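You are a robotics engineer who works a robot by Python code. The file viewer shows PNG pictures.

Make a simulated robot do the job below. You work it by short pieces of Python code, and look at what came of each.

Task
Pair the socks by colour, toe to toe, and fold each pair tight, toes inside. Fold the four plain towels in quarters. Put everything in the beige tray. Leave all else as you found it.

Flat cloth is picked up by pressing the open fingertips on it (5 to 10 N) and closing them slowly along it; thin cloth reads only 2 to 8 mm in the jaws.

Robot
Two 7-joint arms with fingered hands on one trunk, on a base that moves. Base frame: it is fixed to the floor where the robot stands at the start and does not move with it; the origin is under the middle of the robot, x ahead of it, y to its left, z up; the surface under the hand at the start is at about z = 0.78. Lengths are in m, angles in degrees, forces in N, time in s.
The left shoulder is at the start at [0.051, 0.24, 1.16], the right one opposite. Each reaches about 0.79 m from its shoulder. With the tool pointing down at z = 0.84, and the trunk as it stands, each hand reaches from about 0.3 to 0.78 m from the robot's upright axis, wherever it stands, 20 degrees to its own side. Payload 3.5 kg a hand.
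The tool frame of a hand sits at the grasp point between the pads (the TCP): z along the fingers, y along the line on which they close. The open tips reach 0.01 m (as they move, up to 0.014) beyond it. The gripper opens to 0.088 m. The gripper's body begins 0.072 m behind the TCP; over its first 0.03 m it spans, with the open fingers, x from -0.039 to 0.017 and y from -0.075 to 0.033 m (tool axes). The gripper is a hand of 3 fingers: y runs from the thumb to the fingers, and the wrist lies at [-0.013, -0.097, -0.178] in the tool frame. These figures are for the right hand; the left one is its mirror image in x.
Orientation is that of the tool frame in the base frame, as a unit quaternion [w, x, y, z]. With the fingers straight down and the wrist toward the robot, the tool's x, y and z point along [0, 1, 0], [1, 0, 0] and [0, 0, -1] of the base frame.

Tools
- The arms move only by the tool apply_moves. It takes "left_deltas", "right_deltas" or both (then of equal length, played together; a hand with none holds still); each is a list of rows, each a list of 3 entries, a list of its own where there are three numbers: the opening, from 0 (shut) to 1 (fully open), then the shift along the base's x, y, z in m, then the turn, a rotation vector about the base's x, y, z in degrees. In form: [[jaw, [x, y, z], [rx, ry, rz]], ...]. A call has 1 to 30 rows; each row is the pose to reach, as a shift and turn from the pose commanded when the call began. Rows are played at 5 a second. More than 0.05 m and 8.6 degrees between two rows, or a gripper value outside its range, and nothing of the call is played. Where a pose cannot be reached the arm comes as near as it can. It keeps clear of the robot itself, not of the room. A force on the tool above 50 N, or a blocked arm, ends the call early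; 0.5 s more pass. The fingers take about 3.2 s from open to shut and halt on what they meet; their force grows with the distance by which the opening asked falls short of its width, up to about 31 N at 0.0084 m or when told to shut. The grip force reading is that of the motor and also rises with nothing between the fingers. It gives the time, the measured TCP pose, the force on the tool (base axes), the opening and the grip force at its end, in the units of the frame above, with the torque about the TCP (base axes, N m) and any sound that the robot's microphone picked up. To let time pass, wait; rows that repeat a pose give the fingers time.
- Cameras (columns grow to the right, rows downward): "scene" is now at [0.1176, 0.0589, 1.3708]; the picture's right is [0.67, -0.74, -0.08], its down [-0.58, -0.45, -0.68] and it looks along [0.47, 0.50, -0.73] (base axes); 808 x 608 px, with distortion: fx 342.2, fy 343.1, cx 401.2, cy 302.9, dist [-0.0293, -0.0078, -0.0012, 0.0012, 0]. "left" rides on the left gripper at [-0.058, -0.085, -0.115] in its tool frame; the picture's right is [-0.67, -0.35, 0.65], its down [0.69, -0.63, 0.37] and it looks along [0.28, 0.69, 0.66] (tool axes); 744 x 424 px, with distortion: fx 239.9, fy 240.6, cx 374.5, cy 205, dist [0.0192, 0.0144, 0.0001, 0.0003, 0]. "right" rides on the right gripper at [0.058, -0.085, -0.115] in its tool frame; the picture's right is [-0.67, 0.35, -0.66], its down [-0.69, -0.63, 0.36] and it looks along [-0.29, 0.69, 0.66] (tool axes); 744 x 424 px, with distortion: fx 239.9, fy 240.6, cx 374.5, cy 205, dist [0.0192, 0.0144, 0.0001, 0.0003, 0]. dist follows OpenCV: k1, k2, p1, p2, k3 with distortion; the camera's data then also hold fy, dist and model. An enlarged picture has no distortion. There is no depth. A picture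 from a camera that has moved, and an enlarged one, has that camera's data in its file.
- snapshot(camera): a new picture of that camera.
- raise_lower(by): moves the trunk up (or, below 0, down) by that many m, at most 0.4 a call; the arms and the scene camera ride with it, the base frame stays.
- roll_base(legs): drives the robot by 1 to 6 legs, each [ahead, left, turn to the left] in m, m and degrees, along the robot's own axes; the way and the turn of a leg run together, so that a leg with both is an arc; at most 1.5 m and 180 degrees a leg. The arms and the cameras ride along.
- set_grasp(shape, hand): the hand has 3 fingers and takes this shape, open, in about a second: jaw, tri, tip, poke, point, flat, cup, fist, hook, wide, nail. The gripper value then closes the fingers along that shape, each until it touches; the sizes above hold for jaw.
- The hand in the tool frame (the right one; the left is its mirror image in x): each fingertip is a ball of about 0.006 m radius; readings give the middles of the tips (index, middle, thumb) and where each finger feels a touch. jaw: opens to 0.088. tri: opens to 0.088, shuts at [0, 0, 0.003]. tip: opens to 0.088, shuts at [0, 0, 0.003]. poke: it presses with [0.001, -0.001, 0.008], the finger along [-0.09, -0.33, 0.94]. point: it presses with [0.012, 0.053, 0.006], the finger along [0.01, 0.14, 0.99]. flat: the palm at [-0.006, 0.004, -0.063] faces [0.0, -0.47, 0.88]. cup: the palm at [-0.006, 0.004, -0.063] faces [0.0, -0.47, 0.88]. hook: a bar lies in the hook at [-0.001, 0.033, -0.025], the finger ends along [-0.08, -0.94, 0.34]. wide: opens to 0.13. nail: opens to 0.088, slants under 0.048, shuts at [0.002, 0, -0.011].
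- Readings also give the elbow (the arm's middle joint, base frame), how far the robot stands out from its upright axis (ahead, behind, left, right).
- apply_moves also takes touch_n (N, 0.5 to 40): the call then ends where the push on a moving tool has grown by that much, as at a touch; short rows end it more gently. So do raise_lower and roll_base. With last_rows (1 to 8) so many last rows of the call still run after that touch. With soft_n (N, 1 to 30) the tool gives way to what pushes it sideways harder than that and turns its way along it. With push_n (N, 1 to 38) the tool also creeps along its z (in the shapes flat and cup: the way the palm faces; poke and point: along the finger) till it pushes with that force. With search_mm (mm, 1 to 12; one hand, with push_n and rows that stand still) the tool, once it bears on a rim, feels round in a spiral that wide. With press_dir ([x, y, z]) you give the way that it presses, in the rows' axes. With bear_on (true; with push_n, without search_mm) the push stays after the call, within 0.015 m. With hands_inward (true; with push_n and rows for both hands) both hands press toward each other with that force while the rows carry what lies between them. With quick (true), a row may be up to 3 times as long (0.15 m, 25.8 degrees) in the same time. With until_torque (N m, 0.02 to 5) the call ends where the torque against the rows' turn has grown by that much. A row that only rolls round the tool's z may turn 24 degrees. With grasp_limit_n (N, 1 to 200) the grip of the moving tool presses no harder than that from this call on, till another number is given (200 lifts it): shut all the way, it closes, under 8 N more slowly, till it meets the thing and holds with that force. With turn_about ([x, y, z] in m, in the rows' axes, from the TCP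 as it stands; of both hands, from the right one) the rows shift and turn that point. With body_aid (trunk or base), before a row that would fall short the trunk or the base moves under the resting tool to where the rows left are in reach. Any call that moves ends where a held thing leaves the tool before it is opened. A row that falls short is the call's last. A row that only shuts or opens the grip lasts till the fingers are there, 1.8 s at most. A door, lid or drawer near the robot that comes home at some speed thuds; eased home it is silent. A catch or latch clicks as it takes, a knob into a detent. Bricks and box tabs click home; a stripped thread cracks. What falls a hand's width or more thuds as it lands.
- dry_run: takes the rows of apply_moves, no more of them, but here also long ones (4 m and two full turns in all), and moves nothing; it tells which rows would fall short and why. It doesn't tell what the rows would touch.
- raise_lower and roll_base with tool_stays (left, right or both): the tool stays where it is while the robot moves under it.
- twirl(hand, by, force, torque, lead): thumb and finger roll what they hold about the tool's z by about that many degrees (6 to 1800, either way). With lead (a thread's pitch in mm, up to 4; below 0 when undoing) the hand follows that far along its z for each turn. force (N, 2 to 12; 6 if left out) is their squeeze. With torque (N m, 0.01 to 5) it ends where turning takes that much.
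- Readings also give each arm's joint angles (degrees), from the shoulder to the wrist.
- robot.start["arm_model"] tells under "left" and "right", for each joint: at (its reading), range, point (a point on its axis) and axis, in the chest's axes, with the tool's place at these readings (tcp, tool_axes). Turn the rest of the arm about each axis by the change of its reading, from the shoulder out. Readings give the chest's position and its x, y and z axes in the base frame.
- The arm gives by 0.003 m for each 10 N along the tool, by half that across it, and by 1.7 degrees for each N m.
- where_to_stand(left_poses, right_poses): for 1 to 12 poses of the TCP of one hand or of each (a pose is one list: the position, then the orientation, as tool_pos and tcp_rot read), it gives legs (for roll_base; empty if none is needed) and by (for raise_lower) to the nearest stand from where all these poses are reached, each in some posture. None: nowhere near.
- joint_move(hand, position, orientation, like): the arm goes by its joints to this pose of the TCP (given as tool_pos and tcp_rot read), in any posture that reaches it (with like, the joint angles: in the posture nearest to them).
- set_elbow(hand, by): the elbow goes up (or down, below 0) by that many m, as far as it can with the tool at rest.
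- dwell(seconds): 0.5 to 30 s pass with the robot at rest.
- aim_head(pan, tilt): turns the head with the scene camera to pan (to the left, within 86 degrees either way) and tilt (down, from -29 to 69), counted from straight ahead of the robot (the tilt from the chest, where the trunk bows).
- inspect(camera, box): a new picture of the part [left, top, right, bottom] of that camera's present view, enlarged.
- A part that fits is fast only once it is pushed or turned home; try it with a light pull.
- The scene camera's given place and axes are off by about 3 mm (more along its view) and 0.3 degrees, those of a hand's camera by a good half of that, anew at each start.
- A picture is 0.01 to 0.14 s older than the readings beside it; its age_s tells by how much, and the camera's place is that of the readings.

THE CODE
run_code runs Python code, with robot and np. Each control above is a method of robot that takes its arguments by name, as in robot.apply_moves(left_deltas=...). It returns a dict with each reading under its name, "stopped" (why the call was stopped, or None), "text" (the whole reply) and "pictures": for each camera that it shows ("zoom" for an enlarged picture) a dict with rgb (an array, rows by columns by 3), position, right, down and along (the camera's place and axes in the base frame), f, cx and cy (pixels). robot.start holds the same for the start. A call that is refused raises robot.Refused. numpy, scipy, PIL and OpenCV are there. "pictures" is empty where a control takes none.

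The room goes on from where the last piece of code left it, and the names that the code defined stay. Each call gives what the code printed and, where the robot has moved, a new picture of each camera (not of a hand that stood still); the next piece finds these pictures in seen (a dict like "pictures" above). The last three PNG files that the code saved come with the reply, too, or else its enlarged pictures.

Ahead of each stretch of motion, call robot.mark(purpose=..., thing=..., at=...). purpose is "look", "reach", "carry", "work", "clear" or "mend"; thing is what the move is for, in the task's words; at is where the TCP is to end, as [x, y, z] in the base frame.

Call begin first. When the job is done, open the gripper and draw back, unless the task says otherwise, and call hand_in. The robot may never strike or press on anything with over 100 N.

Request:
begin()

```text
The code runs in /workdir/runs/start0.
t: 0.0
left_tool_pos: [0.3654, 0.4265, 1.3214]
left_tcp_rot: [0.0, 0.707, 0.707, 0.0]
left_ft_force: [0.0, 0.0, 0.0]
left_torque: [0.0, 0.0, 0.0]
left_opening: 0.0876
left_finger_force: 0.1
left_shape: jaw
left_fingertips: [[-0.0057, 0.0491, 0.0024], [0.0084, 0.0503, 0.0027], [0.0002, -0.0498, 0.0006]]
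left_joint angles: [13.1, 113.1, 42.5, 92.1, 149.6, -121.7, 62.1]
left_elbow: [0.078, 0.509, 1.297]
right_tool_pos: [0.3411, 0.042, 1.3535]
right_tcp_rot: [0.001, 0.707, 0.707, -0.001]
right_ft_force: [0.0, 0.0, 0.0]
right_torque: [0.0, 0.0, 0.0]
right_opening: 0.0876
right_finger_force: 0.1
right_shape: jaw
right_fingertips: [[0.0049, 0.0495, 0.0021], [-0.0096, 0.0498, 0.0028], [-0.0004, -0.0507, 0.0013]]
right_joint angles: [162.3, 42.4, -91.5, 88.2, 154.3, -108.7, 112.4]
right_elbow: [0.179, -0.247, 1.472]
trunk travel left (down, up): [-0.24, 0.215]
robot x, y, heading: [0.0002, 0.0001, -0.1]
stands out: [0.43, 0.23, 0.58, 0.3]
chest position: [0.009, 0.0019, 1.1635]
chest axes: [[0.9923, -0.0002, -0.1242], [0.0, 1.0, -0.0017], [0.1242, 0.0017, 0.9923]]
head pan, tilt: [42.3, 41.5]
at 0 s; pictures: scene, right, left
```

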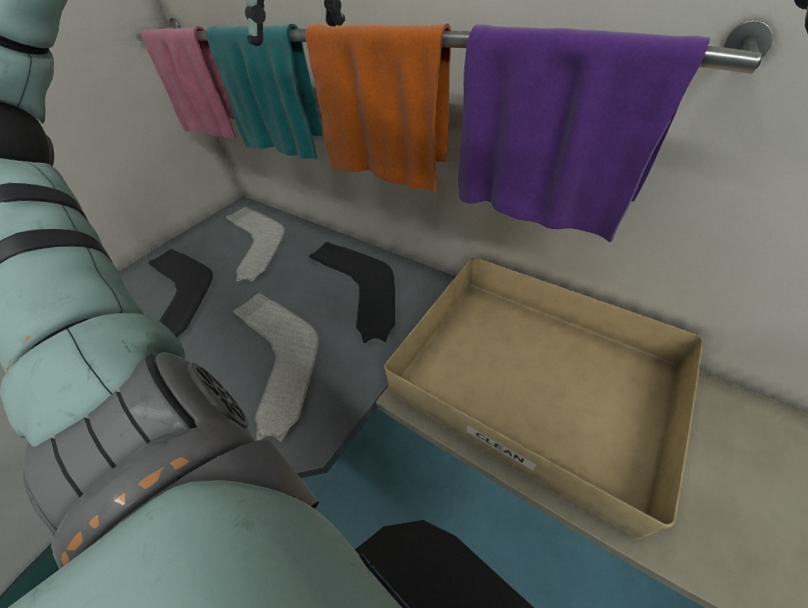

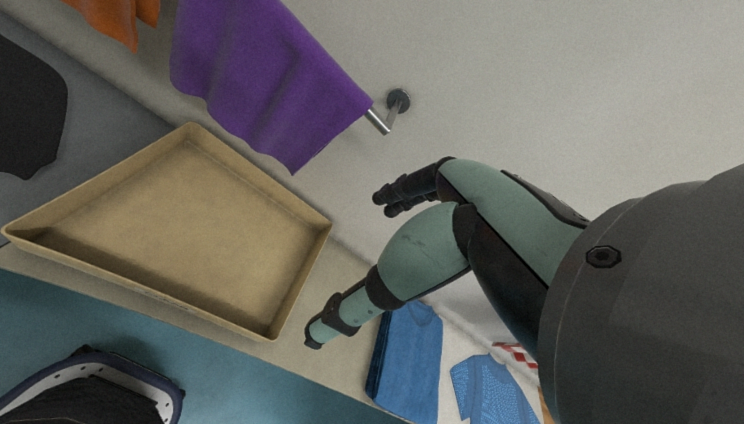

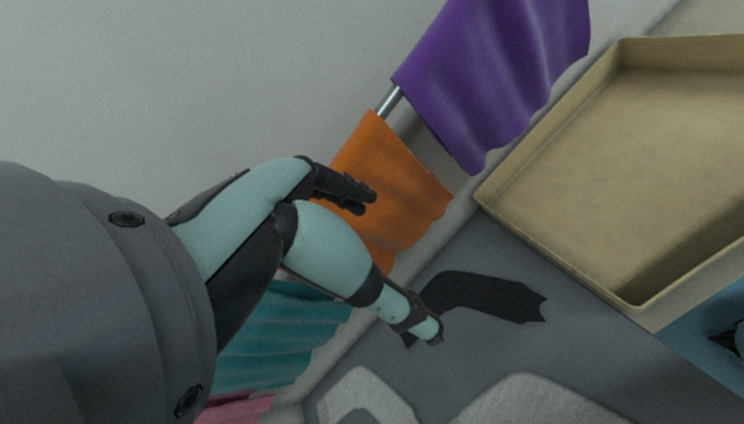

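```python
import json
print(robot.start.keys())
for k,v in robot.start.items():
    if k not in('pictures','text'): print(k, v)
print({k:{kk:(vv if kk!='rgb' else vv.shape) for kk,vv in v.items()} for k,v in robot.start['pictures'].items()})
print([m for m in dir(robot) if not m.startswith('_')])
```

```text
dict_keys(['stopped', 'text', 't', 'left_tool_pos', 'left_tcp_rot', 'left_ft_force', 'left_torque', 'left_opening', 'left_finger_force', 'left_shape', 'left_fingertips', 'left_joint angles', 'left_elbow', 'right_tool_pos', 'right_tcp_rot', 'right_ft_force', 'right_torque', 'right_opening', 'right_finger_force', 'right_shape', 'right_fingertips', 'right_joint angles', 'right_elbow', 'trunk travel left (down, up)', 'robot x, y, heading', 'stands out', 'chest position', 'chest axes', 'head pan, tilt', 'pictures', 'arm_model'])
stopped None
t 0.0
left_tool_pos [0.3654, 0.4265, 1.3214]
left_tcp_rot [0.0, 0.707, 0.707, 0.0]
left_ft_force [0.0, 0.0, 0.0]
left_torque [0.0, 0.0, 0.0]
left_opening 0.0876
left_finger_force 0.1
left_shape jaw
left_fingertips [[-0.0057, 0.0491, 0.0024], [0.0084, 0.0503, 0.0027], [0.0002, -0.0498, 0.0006]]
left_joint angles [13.1, 113.1, 42.5, 92.1, 149.6, -121.7, 62.1]
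left_elbow [0.078, 0.509, 1.297]
right_tool_pos [0.3411, 0.042, 1.3535]
right_tcp_rot [0.001, 0.707, 0.707, -0.001]
right_ft_force [0.0, 0.0, 0.0]
right_torque [0.0, 0.0, 0.0]
right_opening 0.0876
right_finger_force 0.1
right_shape jaw
right_fingertips [[0.0049, 0.0495, 0.0021], [-0.0096, 0.0498, 0.0028], [-0.0004, -0.0507, 0.0013]]
right_joint angles [162.3, 42.4, -91.5, 88.2, 154.3, -108.7, 112.4]
right_elbow [0.179, -0.247, 1.472]
trunk travel left (down, up) [-0.24, 0.215]
robot x, y, heading [0.0002, 0.0001, -0.1]
stands out [0.43, 0.23, 0.58, 0.3]
chest position [0.009, 0.0019, 1.1635]
chest axes [[0.9923, -0.0002, -0.1242], [0.0, 1.0, -0.0017], [0.1242, 0.0017, 0.9923]]
head pan, tilt [42.3, 41.5]
arm_model {'left': {'at': [13.06, 113.11, 42.48, 92.09, 149.59, -121.69, 62.11], 'range': [[-66.0, 170.0], [-23.0, 147.0], [-147.0, 147.0], [2.0, 144.0], [-164.0, 164.0], [-164.0, 164.0], [-172.0, 172.0]], 'point': [[0.0378, 0.1711, 0.0013], [0.0423, 0.2383, 0.0019], [0.0401, 0.3214, 0.0373], [0.0514, 0.5064, 0.1419], [0.103, 0.5011, 0.2225], [0.213, 0.4343, 0.3682], [0.2514, 0.4344, 0.3288]], 'axis': [[0.0007, -0.9549, -0.2971], [0.9738, -0.067, 0.2175], [0.0242, -0.9199, -0.3915], [0.8245, 0.2398, -0.5125], [-0.5658, 0.3438, -0.7494], [-0.8972, -0.4051, -0.1758], [-0.697, -0.0022, 0.717]], 'slides': [False, False, False, False, False, False, False], 'tcp': [0.3314, 0.4221, 0.2039], 'tool_axes': [[-0.0005, 1.0, 0.0025], [0.9921, 0.0002, 0.1252], [0.1251, 0.0026, -0.9921]]}, 'right': {'at': [162.27, 42.42, -91.47, 88.21, 154.26, -108.7, 112.41], 'range': [[-66.0, 170.0], [-23.0, 147.0], [-147.0, 147.0], [2.0, 144.0], [-164.0, 164.0], [-164.0, 164.0], [-172.0, 172.0]], 'point': [[0.0379, -0.1749, 0.0007], [0.0439, -0.2309, 0.0378], [0.0687, -0.2448, 0.1235], [0.1308, -0.249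, 0.327], [0.1534, -0.165, 0.3675], [0.185, 0.0247, 0.3956], [0.2233, 0.0248, 0.3562]], 'axis': [[-0.0003, -0.9558, 0.2939], [0.953, -0.0893, -0.2894], [0.2739, -0.1541, 0.9493], [-0.9494, 0.1145, 0.2925], [0.1622, 0.9761, 0.1446], [0.9228, 0.3294, 0.1997], [0.697, 0.0005, -0.7171]], 'slides': [False, False, False, False, False, False, False], 'tcp': [0.3034, 0.0375, 0.2313], 'tool_axes': [[0.0005, 1.0, 0.0011], [0.9921, -0.0007, 0.1251], [0.1251, 0.0011, -0.9921]]}}
{'scene': {'position': array([0.1176, 0.0589, 1.3708]), 'right': array([ 0.6684, -0.7392, -0.0825]), 'down': array([-0.5794, -0.4479, -0.681 ]), 'along': array([ 0.4665,  0.5029, -0.7276]), 'f': 342.2, 'cx': 401.2, 'cy': 302.9, 'fy': 343.1, 'dist': array([-0.0293, -0.0078, -0.0012,  0.0012,  0.    ]), 'model': 'radial', 'age_s': 0.022, 'rgb': (608, 808, 3)}, 'right': {'position': array([0.2571, 0.1003, 1.4696]), 'right': array([ 0.3499, -0.6697,  0.6552]), 'down': array([-0.6298, -0.6859, -0.3646]), 'along': array([ 0.6934, -0.2851, -0.6618]), 'f': 239.9, 'cx': 374.5, 'cy': 205.0, 'fy': 240.6, 'dist': array([0.0192, 0.0144, 0.0001, 0.0003, 0.    ]), 'model': 'radial', 'age_s': 0.014, 'rgb': (424, 744, 3)}, 'left': {'position': array([0.2796, 0.3688, 1.4365]), 'right': array([-0.3487, -0.6695, -0.6559]), 'down': array([-0.6308,  0.6852, -0.3639]), 'along': array([ 0.6931,  0.2868, -0.6613]), 'f': 239.9, 'cx': 374.5, 'cy': 205.0, 'fy': 240.6, 'dist': array([0.0192, 0.0144, 0.0001, 0.0003, 0.    ]), 'model': 'radial', 'age_s': 0.045, 'rgb': (424, 744, 3)}}
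['Refused', 'start']
at 0 s; pictures: none, as the robot has not moved
```

```python
import cv2
from PIL import Image
def save(p,name):
    Image.fromarray(p['rgb'] if isinstance(p,dict) else p).save(name)
S0=robot.start['pictures']
robot.mark(purpose='look',thing='laundry on the counter',at=[0.3411,0.042,1.3535])
r=robot.aim_head(pan=-35,tilt=40)
print(r['text'])
P1=r['pictures']
print(P1.keys())
```

```text
t: 1.9
left_tool_pos: [0.3654, 0.4265, 1.3216]
left_tcp_rot: [0.0, 0.707, 0.707, -0.001]
left_ft_force: [0.1, 0.0, -0.3]
left_torque: [0.01, 0.0, 0.02]
left_opening: 0.0876
left_finger_force: 0.0
left_shape: jaw
left_fingertips: [[-0.0057, 0.0491, 0.0024], [0.0084, 0.0503, 0.0027], [0.0002, -0.0498, 0.0006]]
left_joint angles: [13.0, 113.2, 42.5, 92.0, 149.7, -121.7, 62.1]
left_elbow: [0.078, 0.508, 1.297]
right_tool_pos: [0.341, 0.0421, 1.3531]
right_tcp_rot: [0.001, 0.707, 0.707, -0.002]
right_ft_force: [0.0, 0.4, -0.2]
right_torque: [-0.02, -0.01, 0.0]
right_opening: 0.0876
right_finger_force: 0.0
right_shape: jaw
right_fingertips: [[0.0049, 0.0495, 0.0021], [-0.0096, 0.0498, 0.0028], [-0.0004, -0.0507, 0.0013]]
right_joint angles: [162.3, 42.4, -91.5, 88.2, 154.3, -108.7, 112.4]
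right_elbow: [0.18, -0.246, 1.472]
trunk travel left (down, up): [-0.24, 0.215]
robot x, y, heading: [0.0002, 0.0001, -0.1]
stands out: [0.43, 0.23, 0.58, 0.3]
chest position: [0.009, 0.0019, 1.1635]
chest axes: [[0.9923, -0.0002, -0.1242], [0.0, 1.0, -0.0016], [0.1242, 0.0016, 0.9923]]
head pan, tilt: [-34.9, 40.0]
dict_keys([])
at 2 s; pictures: scene
```

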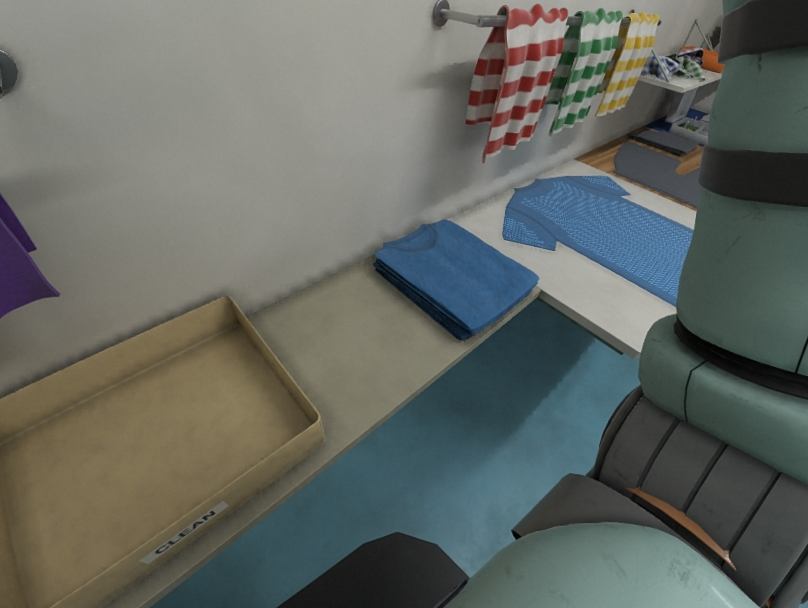

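```python
S1=seen['scene']
def ray(p,u,v):
    K=np.array([[p['f'],0,p['cx']],[0,p.get('fy',p['f']),p['cy']],[0,0,1.]])
    d=p.get('dist',None)
    if d is not None and np.any(np.array(d)!=0):
        xy=cv2.undistortPointsIter(np.array([[[u,v]]],float),K,np.array(d,float),None,None,(cv2.TERM_CRITERIA_COUNT|cv2.TERM_CRITERIA_EPS,50,1e-9))[0,0]
    else:
        xy=np.array([(u-p['cx'])/K[0,0],(v-p['cy'])/K[1,1]])
    r=xy[0]*np.array(p['right'])+xy[1]*np.array(p['down'])+np.array(p['along'])
    return np.array(p['position'],float), r/np.linalg.norm(r)
def onz(p,u,v,z):
    o,d=ray(p,u,v); return o+d*(z-o[2])/d[2]
def onx(p,u,v,x):
    o,d=ray(p,u,v); return o+d*(x-o[0])/d[0]
def tri(*obs):
    A=np.zeros((3,3));b=np.zeros(3);R=[]
    for p,u,v in obs:
        o,d=ray(p,u,v);M=np.eye(3)-np.outer(d,d);A+=M;b+=M@o;R.append((o,M))
    X=np.linalg.solve(A,b)
    return X.round(4),[round(float(np.linalg.norm(M@(X-o))),4) for o,M in R]
def proj(p,X):
    X=np.atleast_2d(np.array(X,float))-np.array(p['position'])
    x=X@p['right'];y=X@p['down'];z=X@p['along']
    x=x/z;y=y/z
    d=p.get('dist',None)
    if d is not None:
        k1,k2,p1,p2,k3=d;r2=x*x+y*y;f=1+k1*r2+k2*r2*r2+k3*r2**3
        x,y=x*f+2*p1*x*y+p2*(r2+2*x*x),y*f+p1*(r2+2*y*y)+2*p2*x*y
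    return np.stack([x*p['f']+p['cx'],y*p.get('fy',p['f'])+p['cy']],1)
def ortho(p,z,xr,yr,res=0.001,grid=0.05):
    # top view: up=+x, left=+y
    xs=np.arange(xr[1],xr[0],-res);ys=np.arange(yr[1],yr[0],-res)
    YY,XX=np.meshgrid(ys,xs)
    P=np.stack([XX.ravel(),YY.ravel(),np.full(XX.size,z)],1)
    uv=proj(p,P).astype(np.float32)
    dep=(P-p['position'])@p['along']
    xn=np.linalg.norm((P-p['position']),axis=1)
    uv[dep<0.42*xn]=-10
    im=cv2.remap(p['rgb'],uv[:,0].reshape(XX.shape),uv[:,1].reshape(XX.shape),cv2.INTER_CUBIC)
    im=np.ascontiguousarray(im)
    if grid:
        ov=im.copy()
        for x in np.arange(np.ceil(xr[0]/grid)*grid,xr[1],grid):
            j=int(round((xr[1]-x)/res));cv2.line(ov,(0,j),(im.shape[1],j),(255,255,0),1)
        for y in np.arange(np.ceil(yr[0]/grid)*grid,yr[1],grid):
            j=int(round((yr[1]-y)/res));cv2.line(ov,(j,0),(j,im.shape[0]),(255,255,0),1)
        im=cv2.addWeighted(ov,0.25,im,0.75,0)
        for x in np.arange(np.ceil(xr[0]/grid)*grid,xr[1],grid):
            j=int(round((xr[1]-x)/res));cv2.putText(im,'%.2f'%x,(2,j-2),0,0.4,(255,255,0),1)
        for y in np.arange(np.ceil(yr[0]/grid)*grid,yr[1],grid):
            j=int(round((yr[1]-y)/res));cv2.putText(im,'%.2f'%y,(j+2,12),0,0.4,(255,255,0),1)
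    return im
r=robot.aim_head(pan=65,tilt=40)
```

```text
at 4 s; pictures: scene
```

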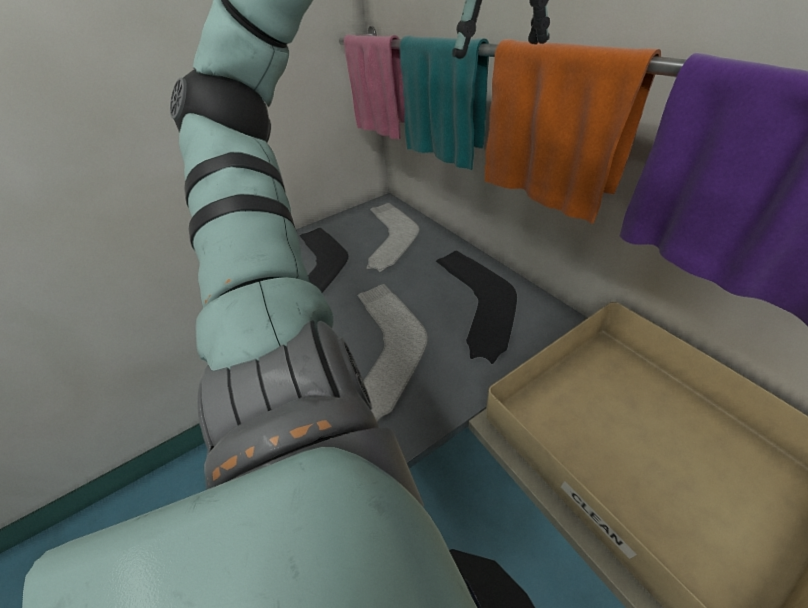

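```python
S2=seen['scene']
sc,rc,lc=S0['scene'],S0['right'],S0['left']
def up(p,box,s,name):
    im=p['rgb'][box[1]:box[3],box[0]:box[2]]
    im=cv2.resize(im,None,fx=s,fy=s,interpolation=cv2.INTER_CUBIC); save(im,name)
print('tray FL',tri((sc,476,258),(rc,190,123),(lc,474,197),(S2,614,302)))
print('tray FR',tri((sc,702,336),(rc,332,224),(lc,621,38),(S1,227,296)))
print('tray NL',tri((sc,385,367),(rc,2,231),(lc,637,310),(S2,489,388)))
print('tray NR',tri((sc,672,527),(rc,275,338),(S1,320,418)))
print('rail end',tri((sc,758,62),(rc,388,132)))
print('purple top right',tri((sc,709,39),(rc,373,101)))
print('purple bot right',tri((sc,611,241),(rc,293,175)))
print('purple bot left',tri((sc,461,198),(rc,170,78),(lc,475,176)))
print('purple top left',tri((sc,470,27),(lc,391,78),(S2,688,56)))
print('orange top right',tri((sc,448,26),(lc,372,110),(S2,659,50)))
print('orange bot right',tri((sc,436,190),(lc,452,203),(S2,595,220),(rc,136,54)))
print('black sock cuff',tri((sc,386,341),(lc,546,299),(S2,493,363)))
print('black sock cuff2',tri((sc,364,343),(lc,545,321),(S2,471,359)))
print('table corner',tri((sc,376,403),(lc,655,333),(S2,470,422)))
```

```text
tray FL (array([0.6243, 0.3587, 0.8822]), [0.0054, 0.0038, 0.0028, 0.0029])
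tray FR (array([ 0.6836, -0.0604,  0.8821]), [0.0024, 0.0022, 0.0022, 0.0038])
tray NL (array([0.3054, 0.3208, 0.8794]), [0.0006, 0.004, 0.0013, 0.003])
tray NR (array([ 0.3685, -0.1074,  0.8653]), [0.0015, 0.0019, 0.0031])
rail end (array([0.5777, 0.0606, 1.2866]), [0.0011, 0.0011])
purple top right (array([0.582 , 0.1058, 1.2976]), [0.0007, 0.0007])
purple bot right (array([0.5642, 0.1146, 1.0747]), [0.0015, 0.0015])
purple bot left (array([0.5334, 0.3383, 1.0787]), [0.0006, 0.0024, 0.0029])
purple top left (array([0.5396, 0.3391, 1.2994]), [0.0011, 0.0031, 0.0021])
orange top right (array([0.5403, 0.3745, 1.2979]), [0.0016, 0.0023, 0.0016])
orange bot right (array([0.5321, 0.3904, 1.0745]), [0.0035, 0.0093, 0.0051, 0.006])
black sock cuff (array([0.3847, 0.4097, 0.7943]), [0.0014, 0.0003, 0.0016])
black sock cuff2 (array([0.3537, 0.4422, 0.7924]), [0.0011, 0.0025, 0.0021])
table corner (array([0.274 , 0.3258, 0.7918]), [0.0015, 0.0026, 0.0013])
at 4 s; pictures: none, as the robot has not moved
```

```python
z=robot.inspect(camera='scene',box=[280,180,560,440])
z=robot.inspect(camera='scene',box=[320,0,700,260])
```

```text
at 4 s; pictures: 006_zoom.png, 007_zoom.png
```

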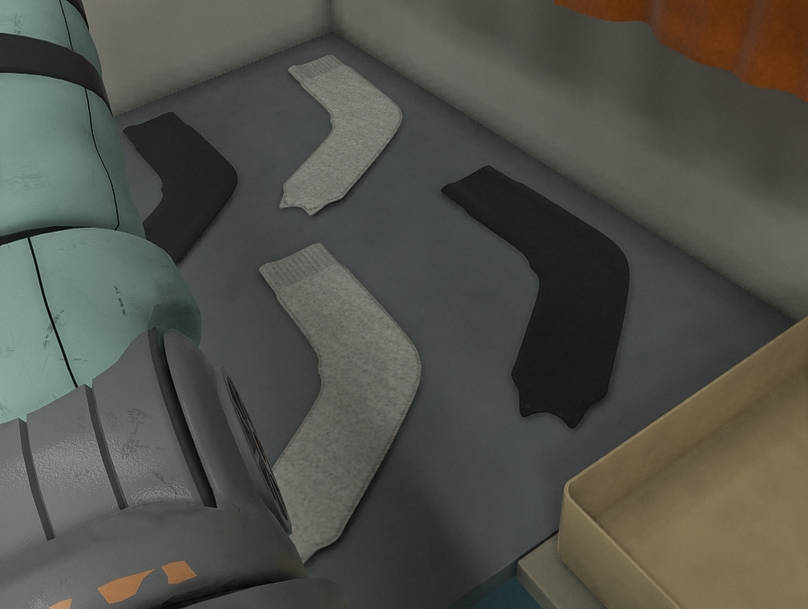

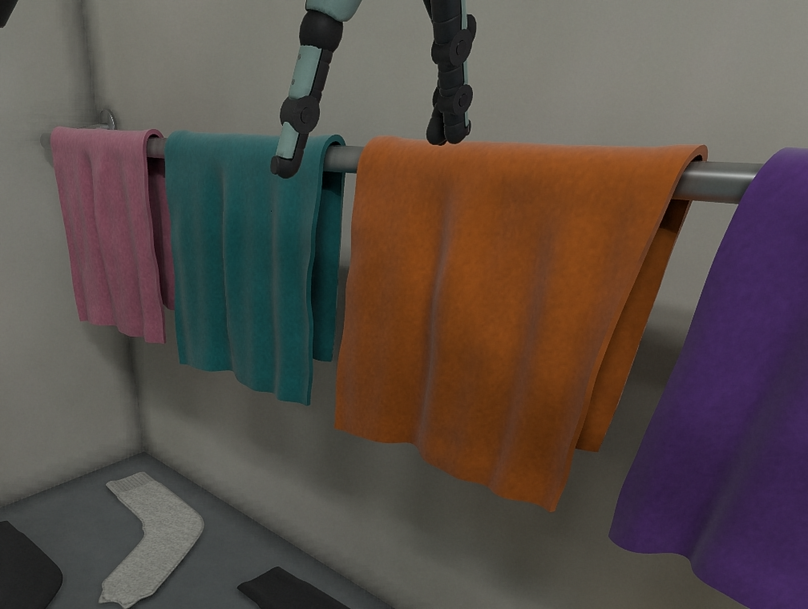

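```python
save(ortho(sc,0.785,(-0.15,0.8),(-0.3,1.3),res=0.00125,grid=0.1),'a.png')
save(ortho(S2,0.785,(-0.15,0.8),(-0.3,1.3),res=0.00125,grid=0.1),'b.png')
save(ortho(S1,0.785,(-0.15,0.95),(-1.2,0.4),res=0.00125,grid=0.1),'c.png')
```

```text
at 4 s; pictures: a.png, b.png, c.png
```

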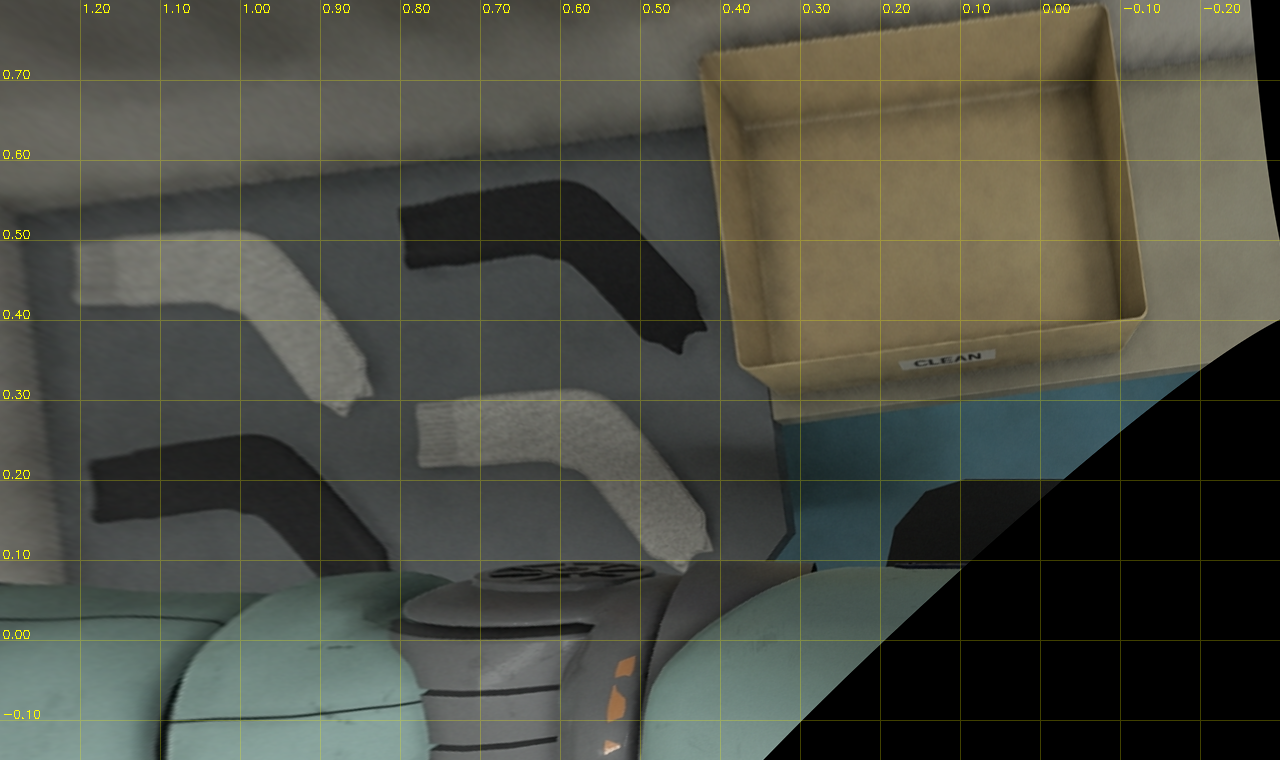

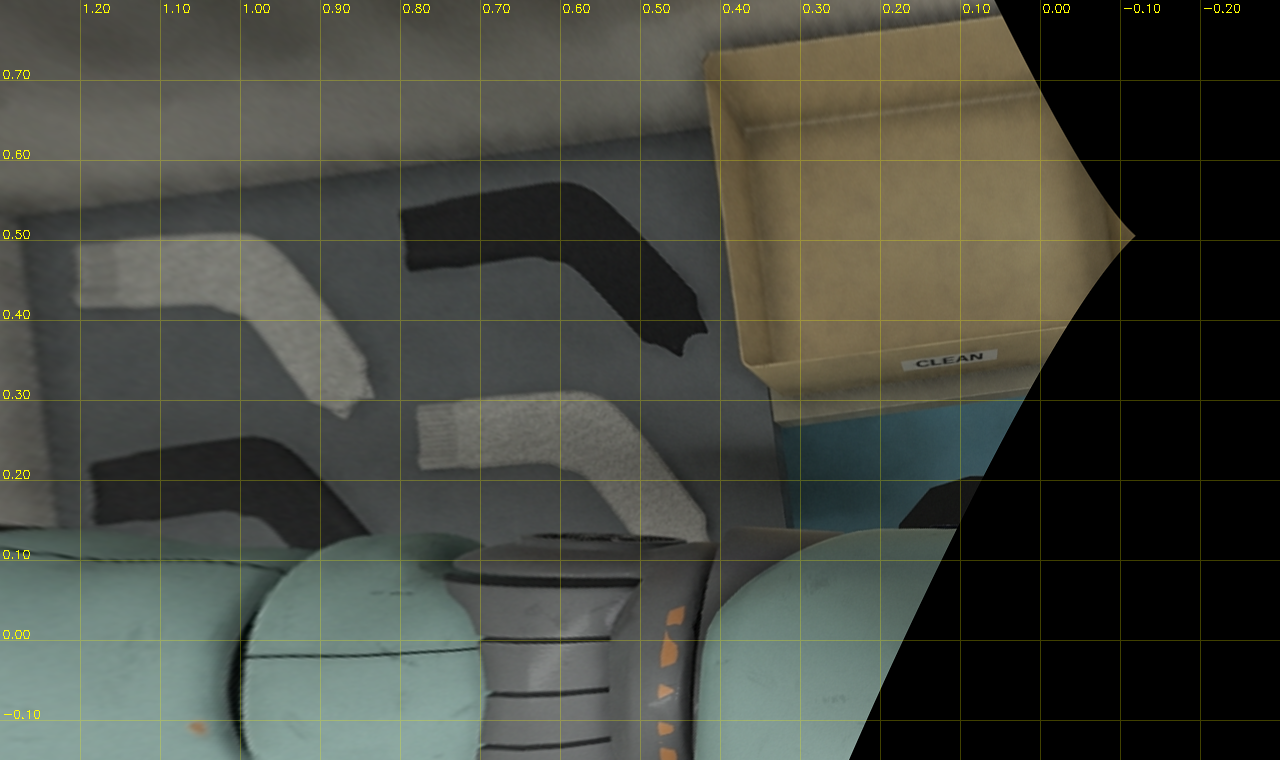

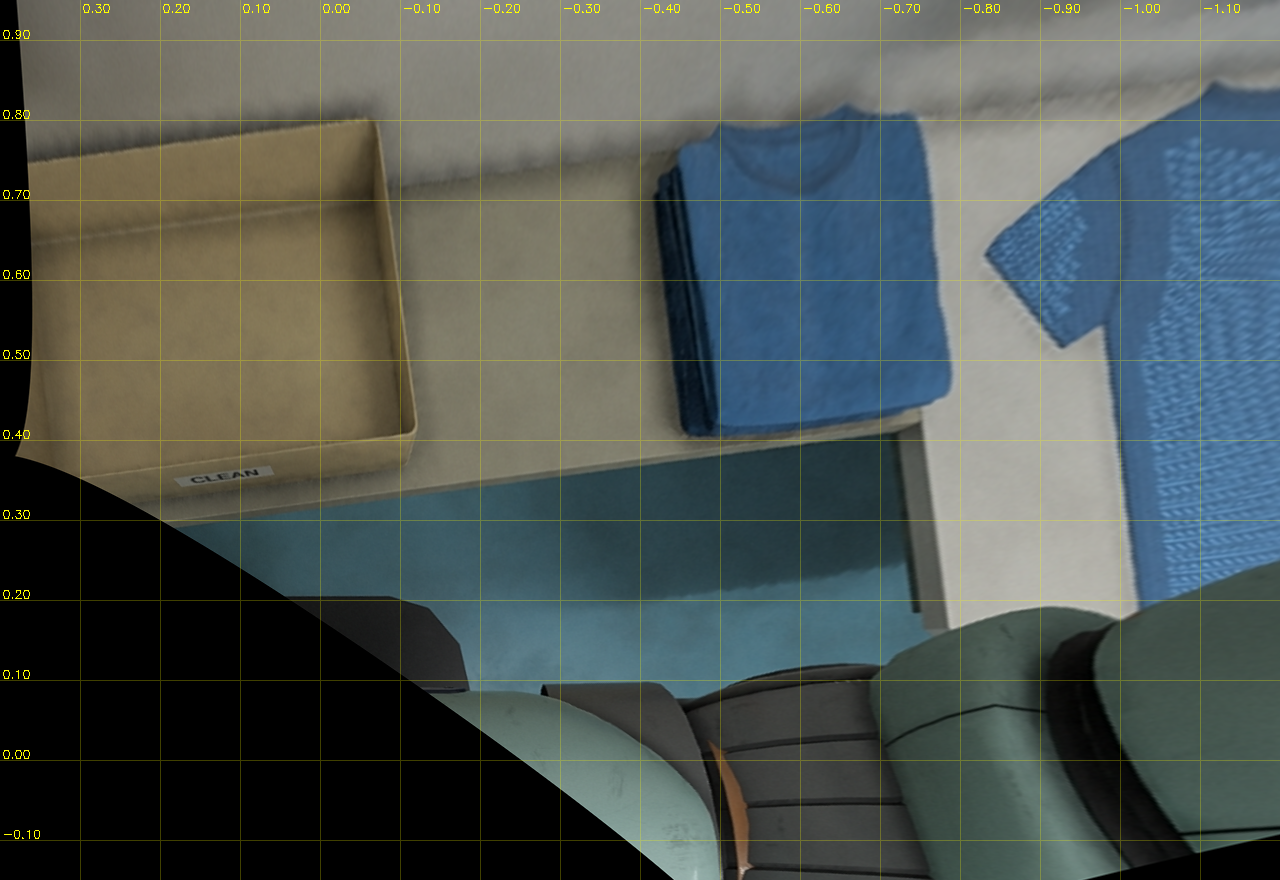

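```python
from scipy.spatial.transform import Rotation as Rot, Slerp
TH=np.radians(7.6)
RM=np.array([[np.cos(TH),-np.sin(TH),0],[np.sin(TH),np.cos(TH),0],[0,0,1]])  # room->base
def B(p): return np.array(p,float)@RM.T
def Rm(p): return np.array(p,float)@RM
def roomcam(p):
    q=dict(p)
    for k in('position','right','down','along'): q[k]=Rm(p[k])
    return q
def top(p,z,xr,yr,res=0.001,grid=0.05): return ortho(roomcam(p),z,xr,yr,res,grid)
save(top(sc,0.785,(-0.4,0.8),(-0.3,1.3),res=0.00125,grid=0.1),'a.png')
save(top(S2,0.785,(-0.4,0.8),(-0.3,1.3),res=0.00125,grid=0.1),'b.png')
save(top(lc,0.785,(-0.1,0.8),(-0.3,1.3),res=0.00125,grid=0.1),'c.png')
```

```text
at 4 s; pictures: a.png, b.png, c.png
```

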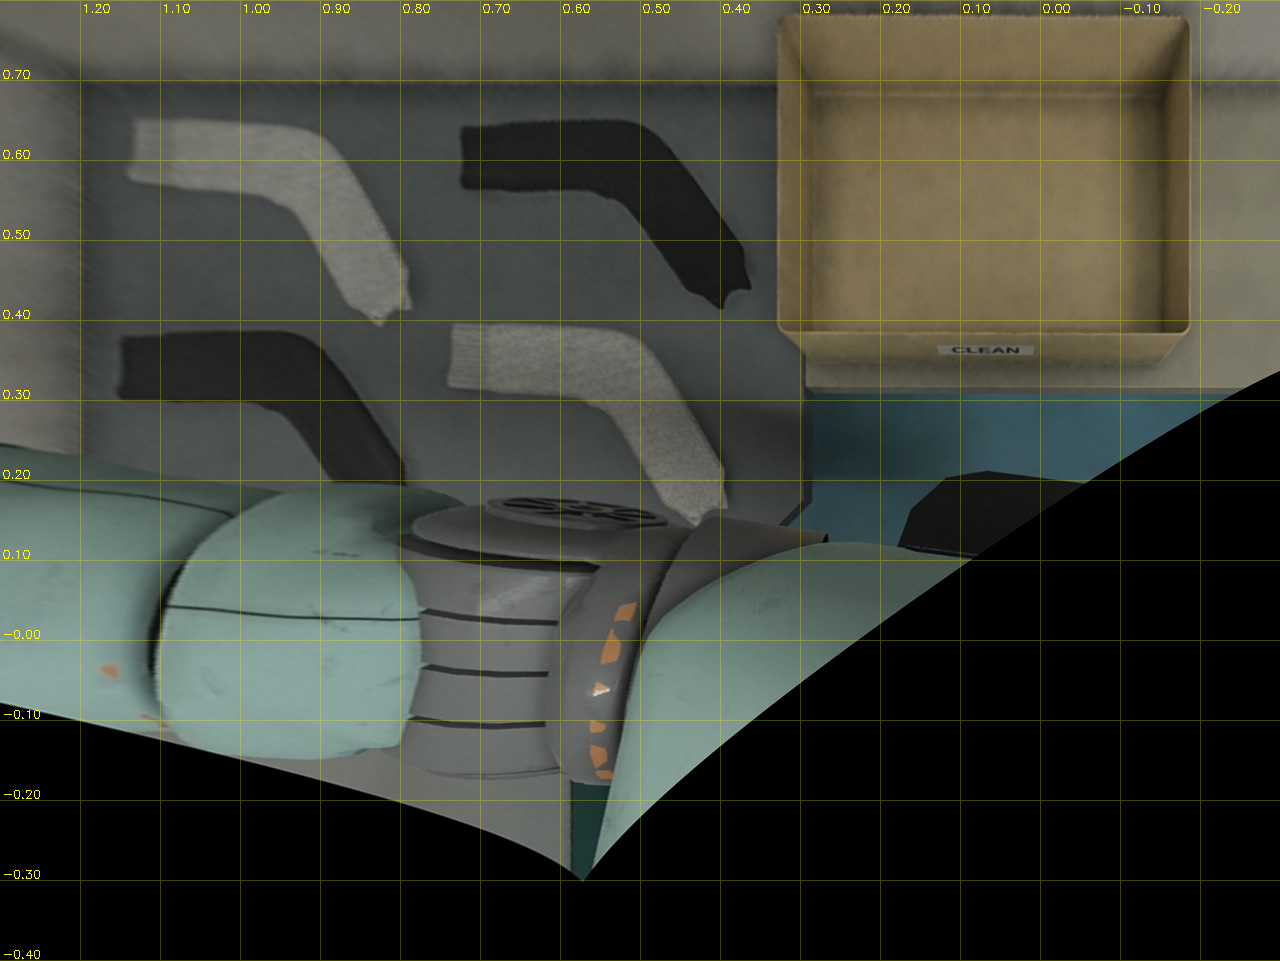

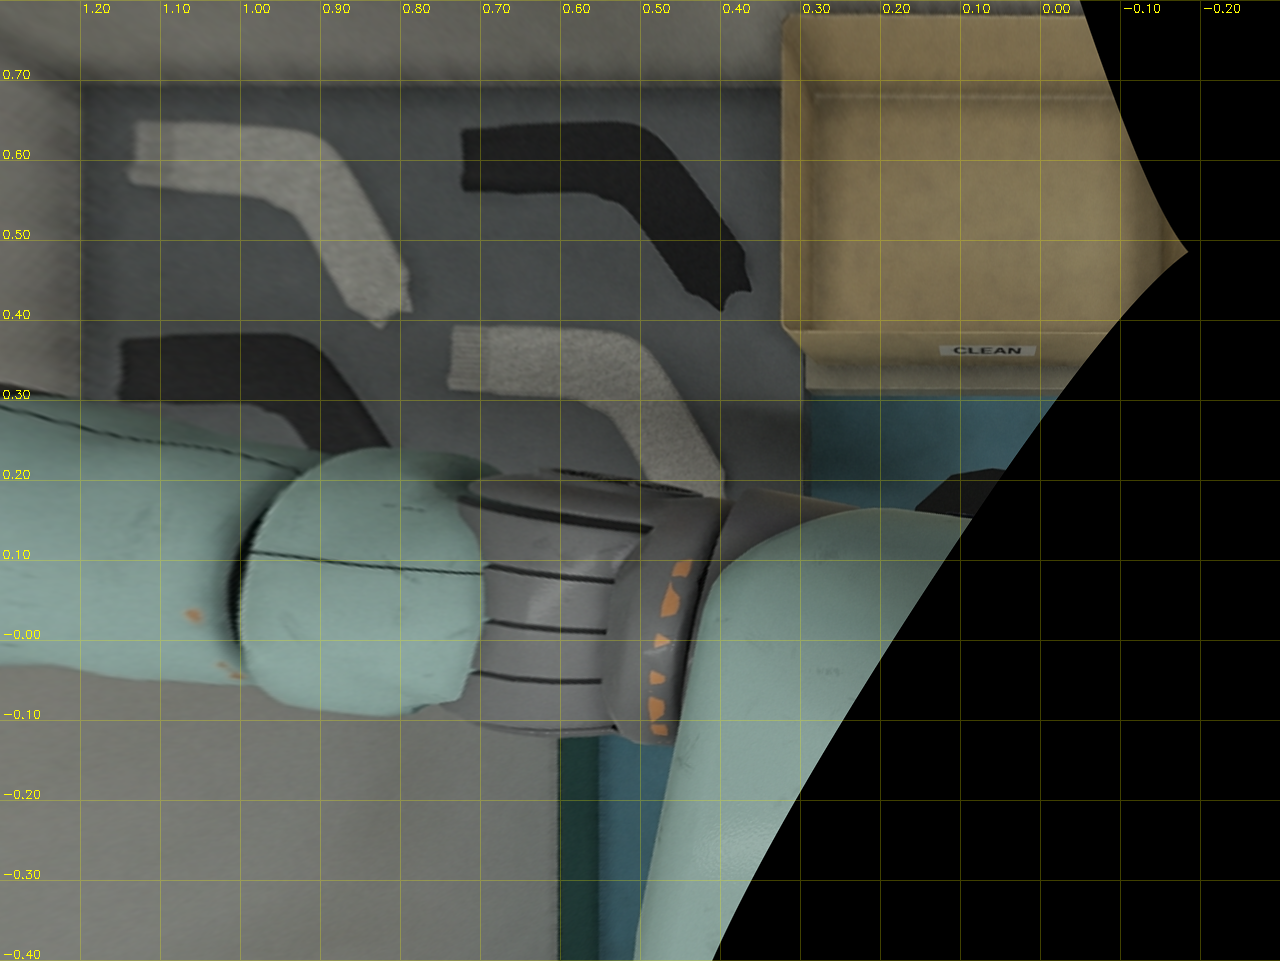

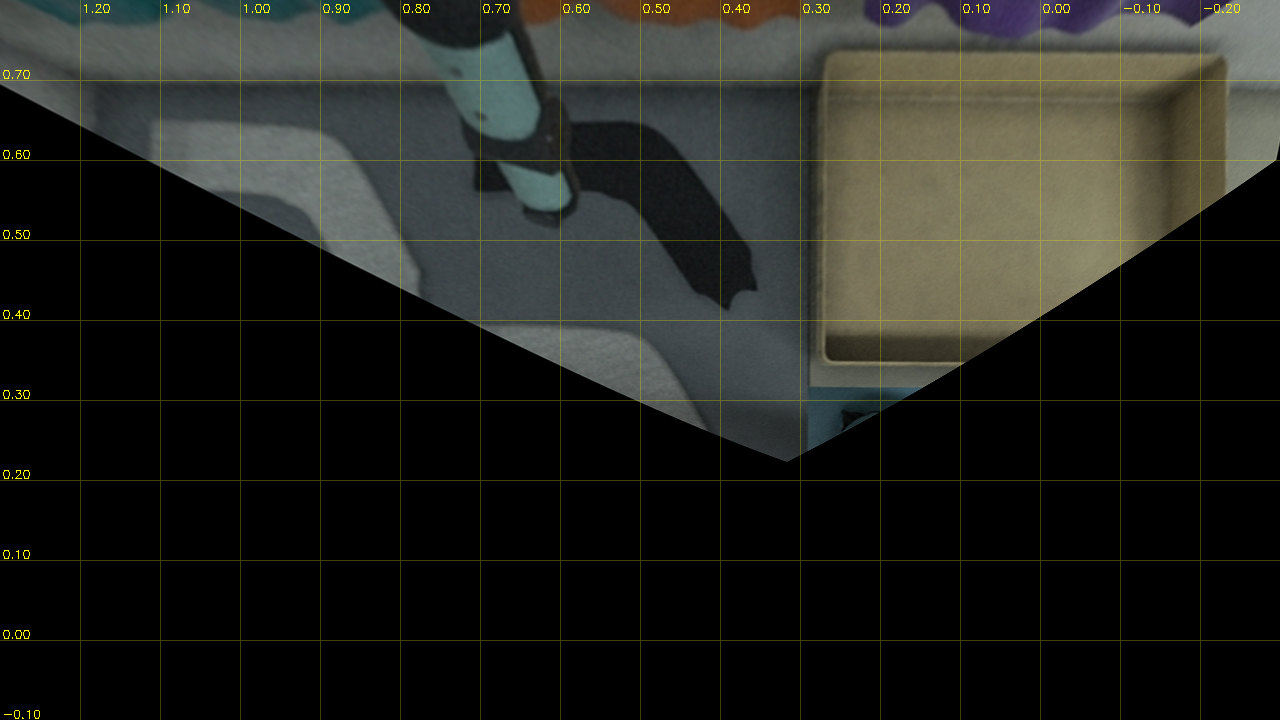

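```python
AM=robot.start['arm_model']
R_DOWN=np.array([[0,1,0],[1,0,0],[0,0,-1.]]).T  # columns: tool x,y,z
def Rtool(yaw=0,tilt=0,roll=0):
    # room frame; yaw about z; tilt>0: fingers point more forward (along tool y); roll about the horizontal tool y
    return Rot.from_euler('z',yaw,degrees=True).as_matrix()@Rot.from_euler('y',-tilt,degrees=True).as_matrix()@Rot.from_euler('x',roll,degrees=True).as_matrix()@R_DOWN
def quat(R):
    x,y,z,w=Rot.from_matrix(R).as_quat(); return [w,x,y,z]
def q2R(q): return Rot.from_quat([q[1],q[2],q[3],q[0]]).as_matrix()
def pose(p,yaw=0,tilt=0,roll=0): return list(B(p))+quat(RM@Rtool(yaw,tilt,roll))
def fk(h,q):
    m=AM[h];R=np.eye(3);t=np.zeros(3);pts=[];axs=[]
    for i in range(7):
        a=np.array(m['axis'][i]);a=a/np.linalg.norm(a);p=np.array(m['point'][i])
        pts.append(R@p+t);axs.append(R@a)
        Ri=Rot.from_rotvec(a*np.radians(q[i]-m['at'][i])).as_matrix()
        t=R@(p-Ri@p)+t;R=R@Ri
    return R@np.array(m['tcp'])+t,R@np.array(m['tool_axes']).T,np.array(pts),np.array(axs)
st=robot.start
for h in('left','right'):
    p,R,pts,axs=fk(h,st[h+'_joint angles'])
    C=np.array(st['chest axes']).T;c=np.array(st['chest position'])
    print(h,C@p+c,(pts@C.T+c).round(3), ((pts-p)@R).round(3))
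    p,R,pts,axs=fk(h,[0]*7);print(p.round(3),pts.round(3),axs.round(2))
print(robot.where_to_stand(left_poses=[pose([0.61,1.10,0.79]),pose([0.355,0.71,0.79]),pose([0.34,1.12,0.79]),pose([0.605,0.69,0.79])],right_poses=[pose([0.43,0.83,0.79]),pose([0.19,0.43,0.79]),pose([0.19,0.83,0.79]),pose([0.46,0.40,0.79])]))
```

```text
left [0.36305755 0.4241708  1.32418276] [[0.047 0.173 1.16 ]
 [0.051 0.24  1.16 ]
 [0.053 0.323 1.195]
 [0.078 0.509 1.297]
 [0.139 0.503 1.371]
 [0.266 0.437 1.502]
 [0.299 0.437 1.458]] [[-0.251 -0.317  0.164]
 [-0.184 -0.312  0.164]
 [-0.101 -0.31   0.129]
 [ 0.084 -0.286  0.027]
 [ 0.079 -0.224 -0.047]
 [ 0.013 -0.097 -0.178]
 [ 0.013 -0.064 -0.134]]
[ 0.01   0.227 -0.786] [[ 0.038  0.171  0.001]
 [ 0.038  0.238  0.001]
 [ 0.038  0.239 -0.089]
 [ 0.067  0.239 -0.3  ]
 [ 0.039  0.239 -0.391]
 [ 0.039  0.239 -0.586]
 [ 0.039  0.24  -0.641]] [[ 0.   -0.95 -0.3 ]
 [ 1.    0.    0.  ]
 [-0.   -0.    1.  ]
 [ 0.   -1.   -0.  ]
 [-0.   -0.    1.  ]
 [-0.   -0.87  0.5 ]
 [-0.   -0.    1.  ]]
right [0.33866706 0.03979515 1.35523415] [[ 0.047 -0.173  1.16 ]
 [ 0.057 -0.229  1.196]
 [ 0.092 -0.243  1.278]
 [ 0.179 -0.246  1.472]
 [ 0.207 -0.162  1.509]
 [ 0.242  0.027  1.533]
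 [ 0.275  0.027  1.489]] [[-0.213 -0.292  0.195]
 [-0.269 -0.281  0.159]
 [-0.283 -0.246  0.077]
 [-0.286 -0.159 -0.117]
 [-0.202 -0.132 -0.154]
 [-0.013 -0.097 -0.178]
 [-0.013 -0.064 -0.134]]
[ 0.01  -0.229 -0.787] [[ 0.038 -0.175  0.001]
 [ 0.038 -0.242  0.001]
 [ 0.038 -0.242 -0.09 ]
 [ 0.067 -0.242 -0.301]
 [ 0.038 -0.242 -0.392]
 [ 0.039 -0.241 -0.586]
 [ 0.039 -0.241 -0.641]] [[-0.   -0.96  0.29]
 [-1.   -0.   -0.  ]
 [ 0.    0.   -1.  ]
 [ 0.   -1.   -0.  ]
 [ 0.    0.   -1.  ]
 [ 0.   -0.87 -0.5 ]
 [ 0.    0.   -1.  ]]
{'stopped': None, 'text': 'legs: None\nby: None', 'legs': None, 'by': None, 'pictures': {}}
at 4 s; pictures: scene
```

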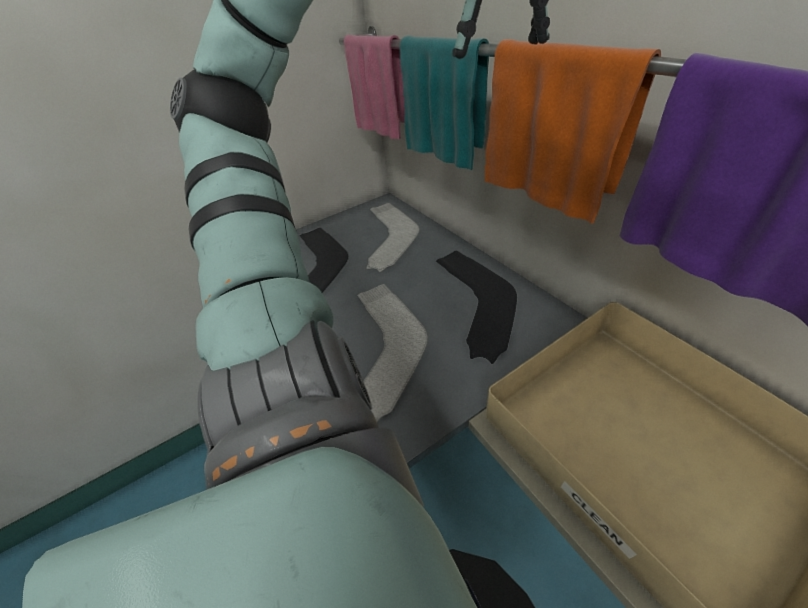

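```python
LAST=dict(robot.start)
def upd(r,show=True,hands=('left','right')):
    global LAST
    for k,v in r.items():
        if k not in('pictures','text'): LAST[k]=v
    if show: rep(r,hands)
    return r
def ypr(h):
    R=RM.T@q2R(LAST[h+'_tcp_rot'])@R_DOWN.T
    a=Rot.from_matrix(R).as_euler('ZYX',degrees=True); return np.array([a[0],-a[1],a[2]])
def P(h): return Rm(LAST[h+'_tool_pos'])
def basepose():
    x,y,hd=LAST['robot x, y, heading'];p=Rm([x,y,0]);return np.array([p[0],p[1],hd-np.degrees(TH)])
def rep(r=None,hands=('left','right')):
    if r is not None and r.get('stopped'): print('STOPPED:',r['stopped'])
    for h in hands:
        print(' ',h,'p',P(h).round(4),'ytr',ypr(h).round(1),'F',Rm(LAST[h+'_ft_force']).round(1),'open',LAST[h+'_opening'],'grip',LAST[h+'_finger_force'],'q',LAST[h+'_joint angles'],'elb',Rm(LAST[h+'_elbow']).round(2))
    print('  t',LAST['t'],'base',basepose().round(3),'chest',Rm(LAST['chest position']).round(3),'pitch',round(np.degrees(np.arcsin(-LAST['chest axes'][0][2])),1),'out',LAST['stands out'])
    if r is not None:
        for k in r:
            if k not in robot.start and k!='pictures': print('  ',k,':',r[k])
def leg_to(X,Y,hd=0,frm=None):
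    b=basepose() if frm is None else np.array(frm,float);a=np.radians(b[2]);d=np.array([X-b[0],Y-b[1]])
    # the way and the turn run together (an arc): undo the arc
    th=np.radians(hd-b[2]);dl=np.array([[np.cos(a),np.sin(a)],[-np.sin(a),np.cos(a)]])@d
    if abs(th)>1e-4:
        V=np.array([[np.sin(th),-(1-np.cos(th))],[1-np.cos(th),np.sin(th)]])/th; dl=np.linalg.solve(V,dl)
    return [float(dl[0]),float(dl[1]),float(hd-b[2])]
robot.mark(purpose='reach',thing='socks',at=list(B([0.12,0.55,1.32])))
upd(robot.aim_head(pan=35,tilt=45),False)
r=upd(robot.roll_base(legs=[leg_to(-0.24,0.10,0)]))
print(r['text'])
```

```text
left p [0.1292 0.5252 1.322 ] ytr [ 0.3 -0.  -0.2] F [-1.9  0.1  0.7] open 0.0876 grip 0.1 q [13.0, 113.3, 42.4, 92.0, 149.6, -121.5, 62.0] elb [-0.16  0.61  1.3 ]
  right p [0.1057 0.1409 1.3535] ytr [ 0.1 -0.  -0.2] F [-1.9  0.1 -0.7] open 0.0876 grip 0.0 q [162.2, 42.4, -91.5, 88.2, 154.3, -108.7, 112.4] elb [-0.05 -0.15  1.47]
  t 7.8 base [-0.231  0.1    0.   ] chest [-0.226  0.1    1.164] pitch 7.1 out [0.43, 0.26, 0.58, 0.3]
t: 7.8
left_tool_pos: [0.0586, 0.5377, 1.322]
left_tcp_rot: [0.001, 0.657, 0.754, -0.001]
left_ft_force: [-1.9, -0.2, 0.7]
left_torque: [0.11, -0.1, -0.01]
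left_opening: 0.0876
left_finger_force: 0.1
left_shape: jaw
left_fingertips: [[-0.0057, 0.0491, 0.0024], [0.0084, 0.0503, 0.0027], [0.0002, -0.0498, 0.0006]]
left_joint angles: [13.0, 113.3, 42.4, 92.0, 149.6, -121.5, 62.0]
left_elbow: [-0.236, 0.58, 1.298]
right_tool_pos: [0.0861, 0.1536, 1.3535]
right_tcp_rot: [0.001, 0.658, 0.753, -0.001]
right_ft_force: [-1.9, -0.2, -0.7]
right_torque: [0.1, -0.24, 0.0]
right_opening: 0.0876
right_finger_force: 0.0
right_shape: jaw
right_fingertips: [[0.0049, 0.0495, 0.0021], [-0.0096, 0.0498, 0.0028], [-0.0004, -0.0507, 0.0013]]
right_joint angles: [162.2, 42.4, -91.5, 88.2, 154.3, -108.7, 112.4]
right_elbow: [-0.033, -0.154, 1.472]
trunk travel left (down, up): [-0.24, 0.214]
robot x, y, heading: [-0.2426, 0.0684, 7.6]
stands out: [0.43, 0.26, 0.58, 0.3]
chest position: [-0.2376, 0.0692, 1.1636]
chest axes: [[0.9834, 0.1335, -0.1228], [-0.1347, 0.9909, -0.0021], [0.1214, 0.0186, 0.9924]]
head pan, tilt: [35.0, 45.0]
at 8 s; pictures: scene, right, left
```

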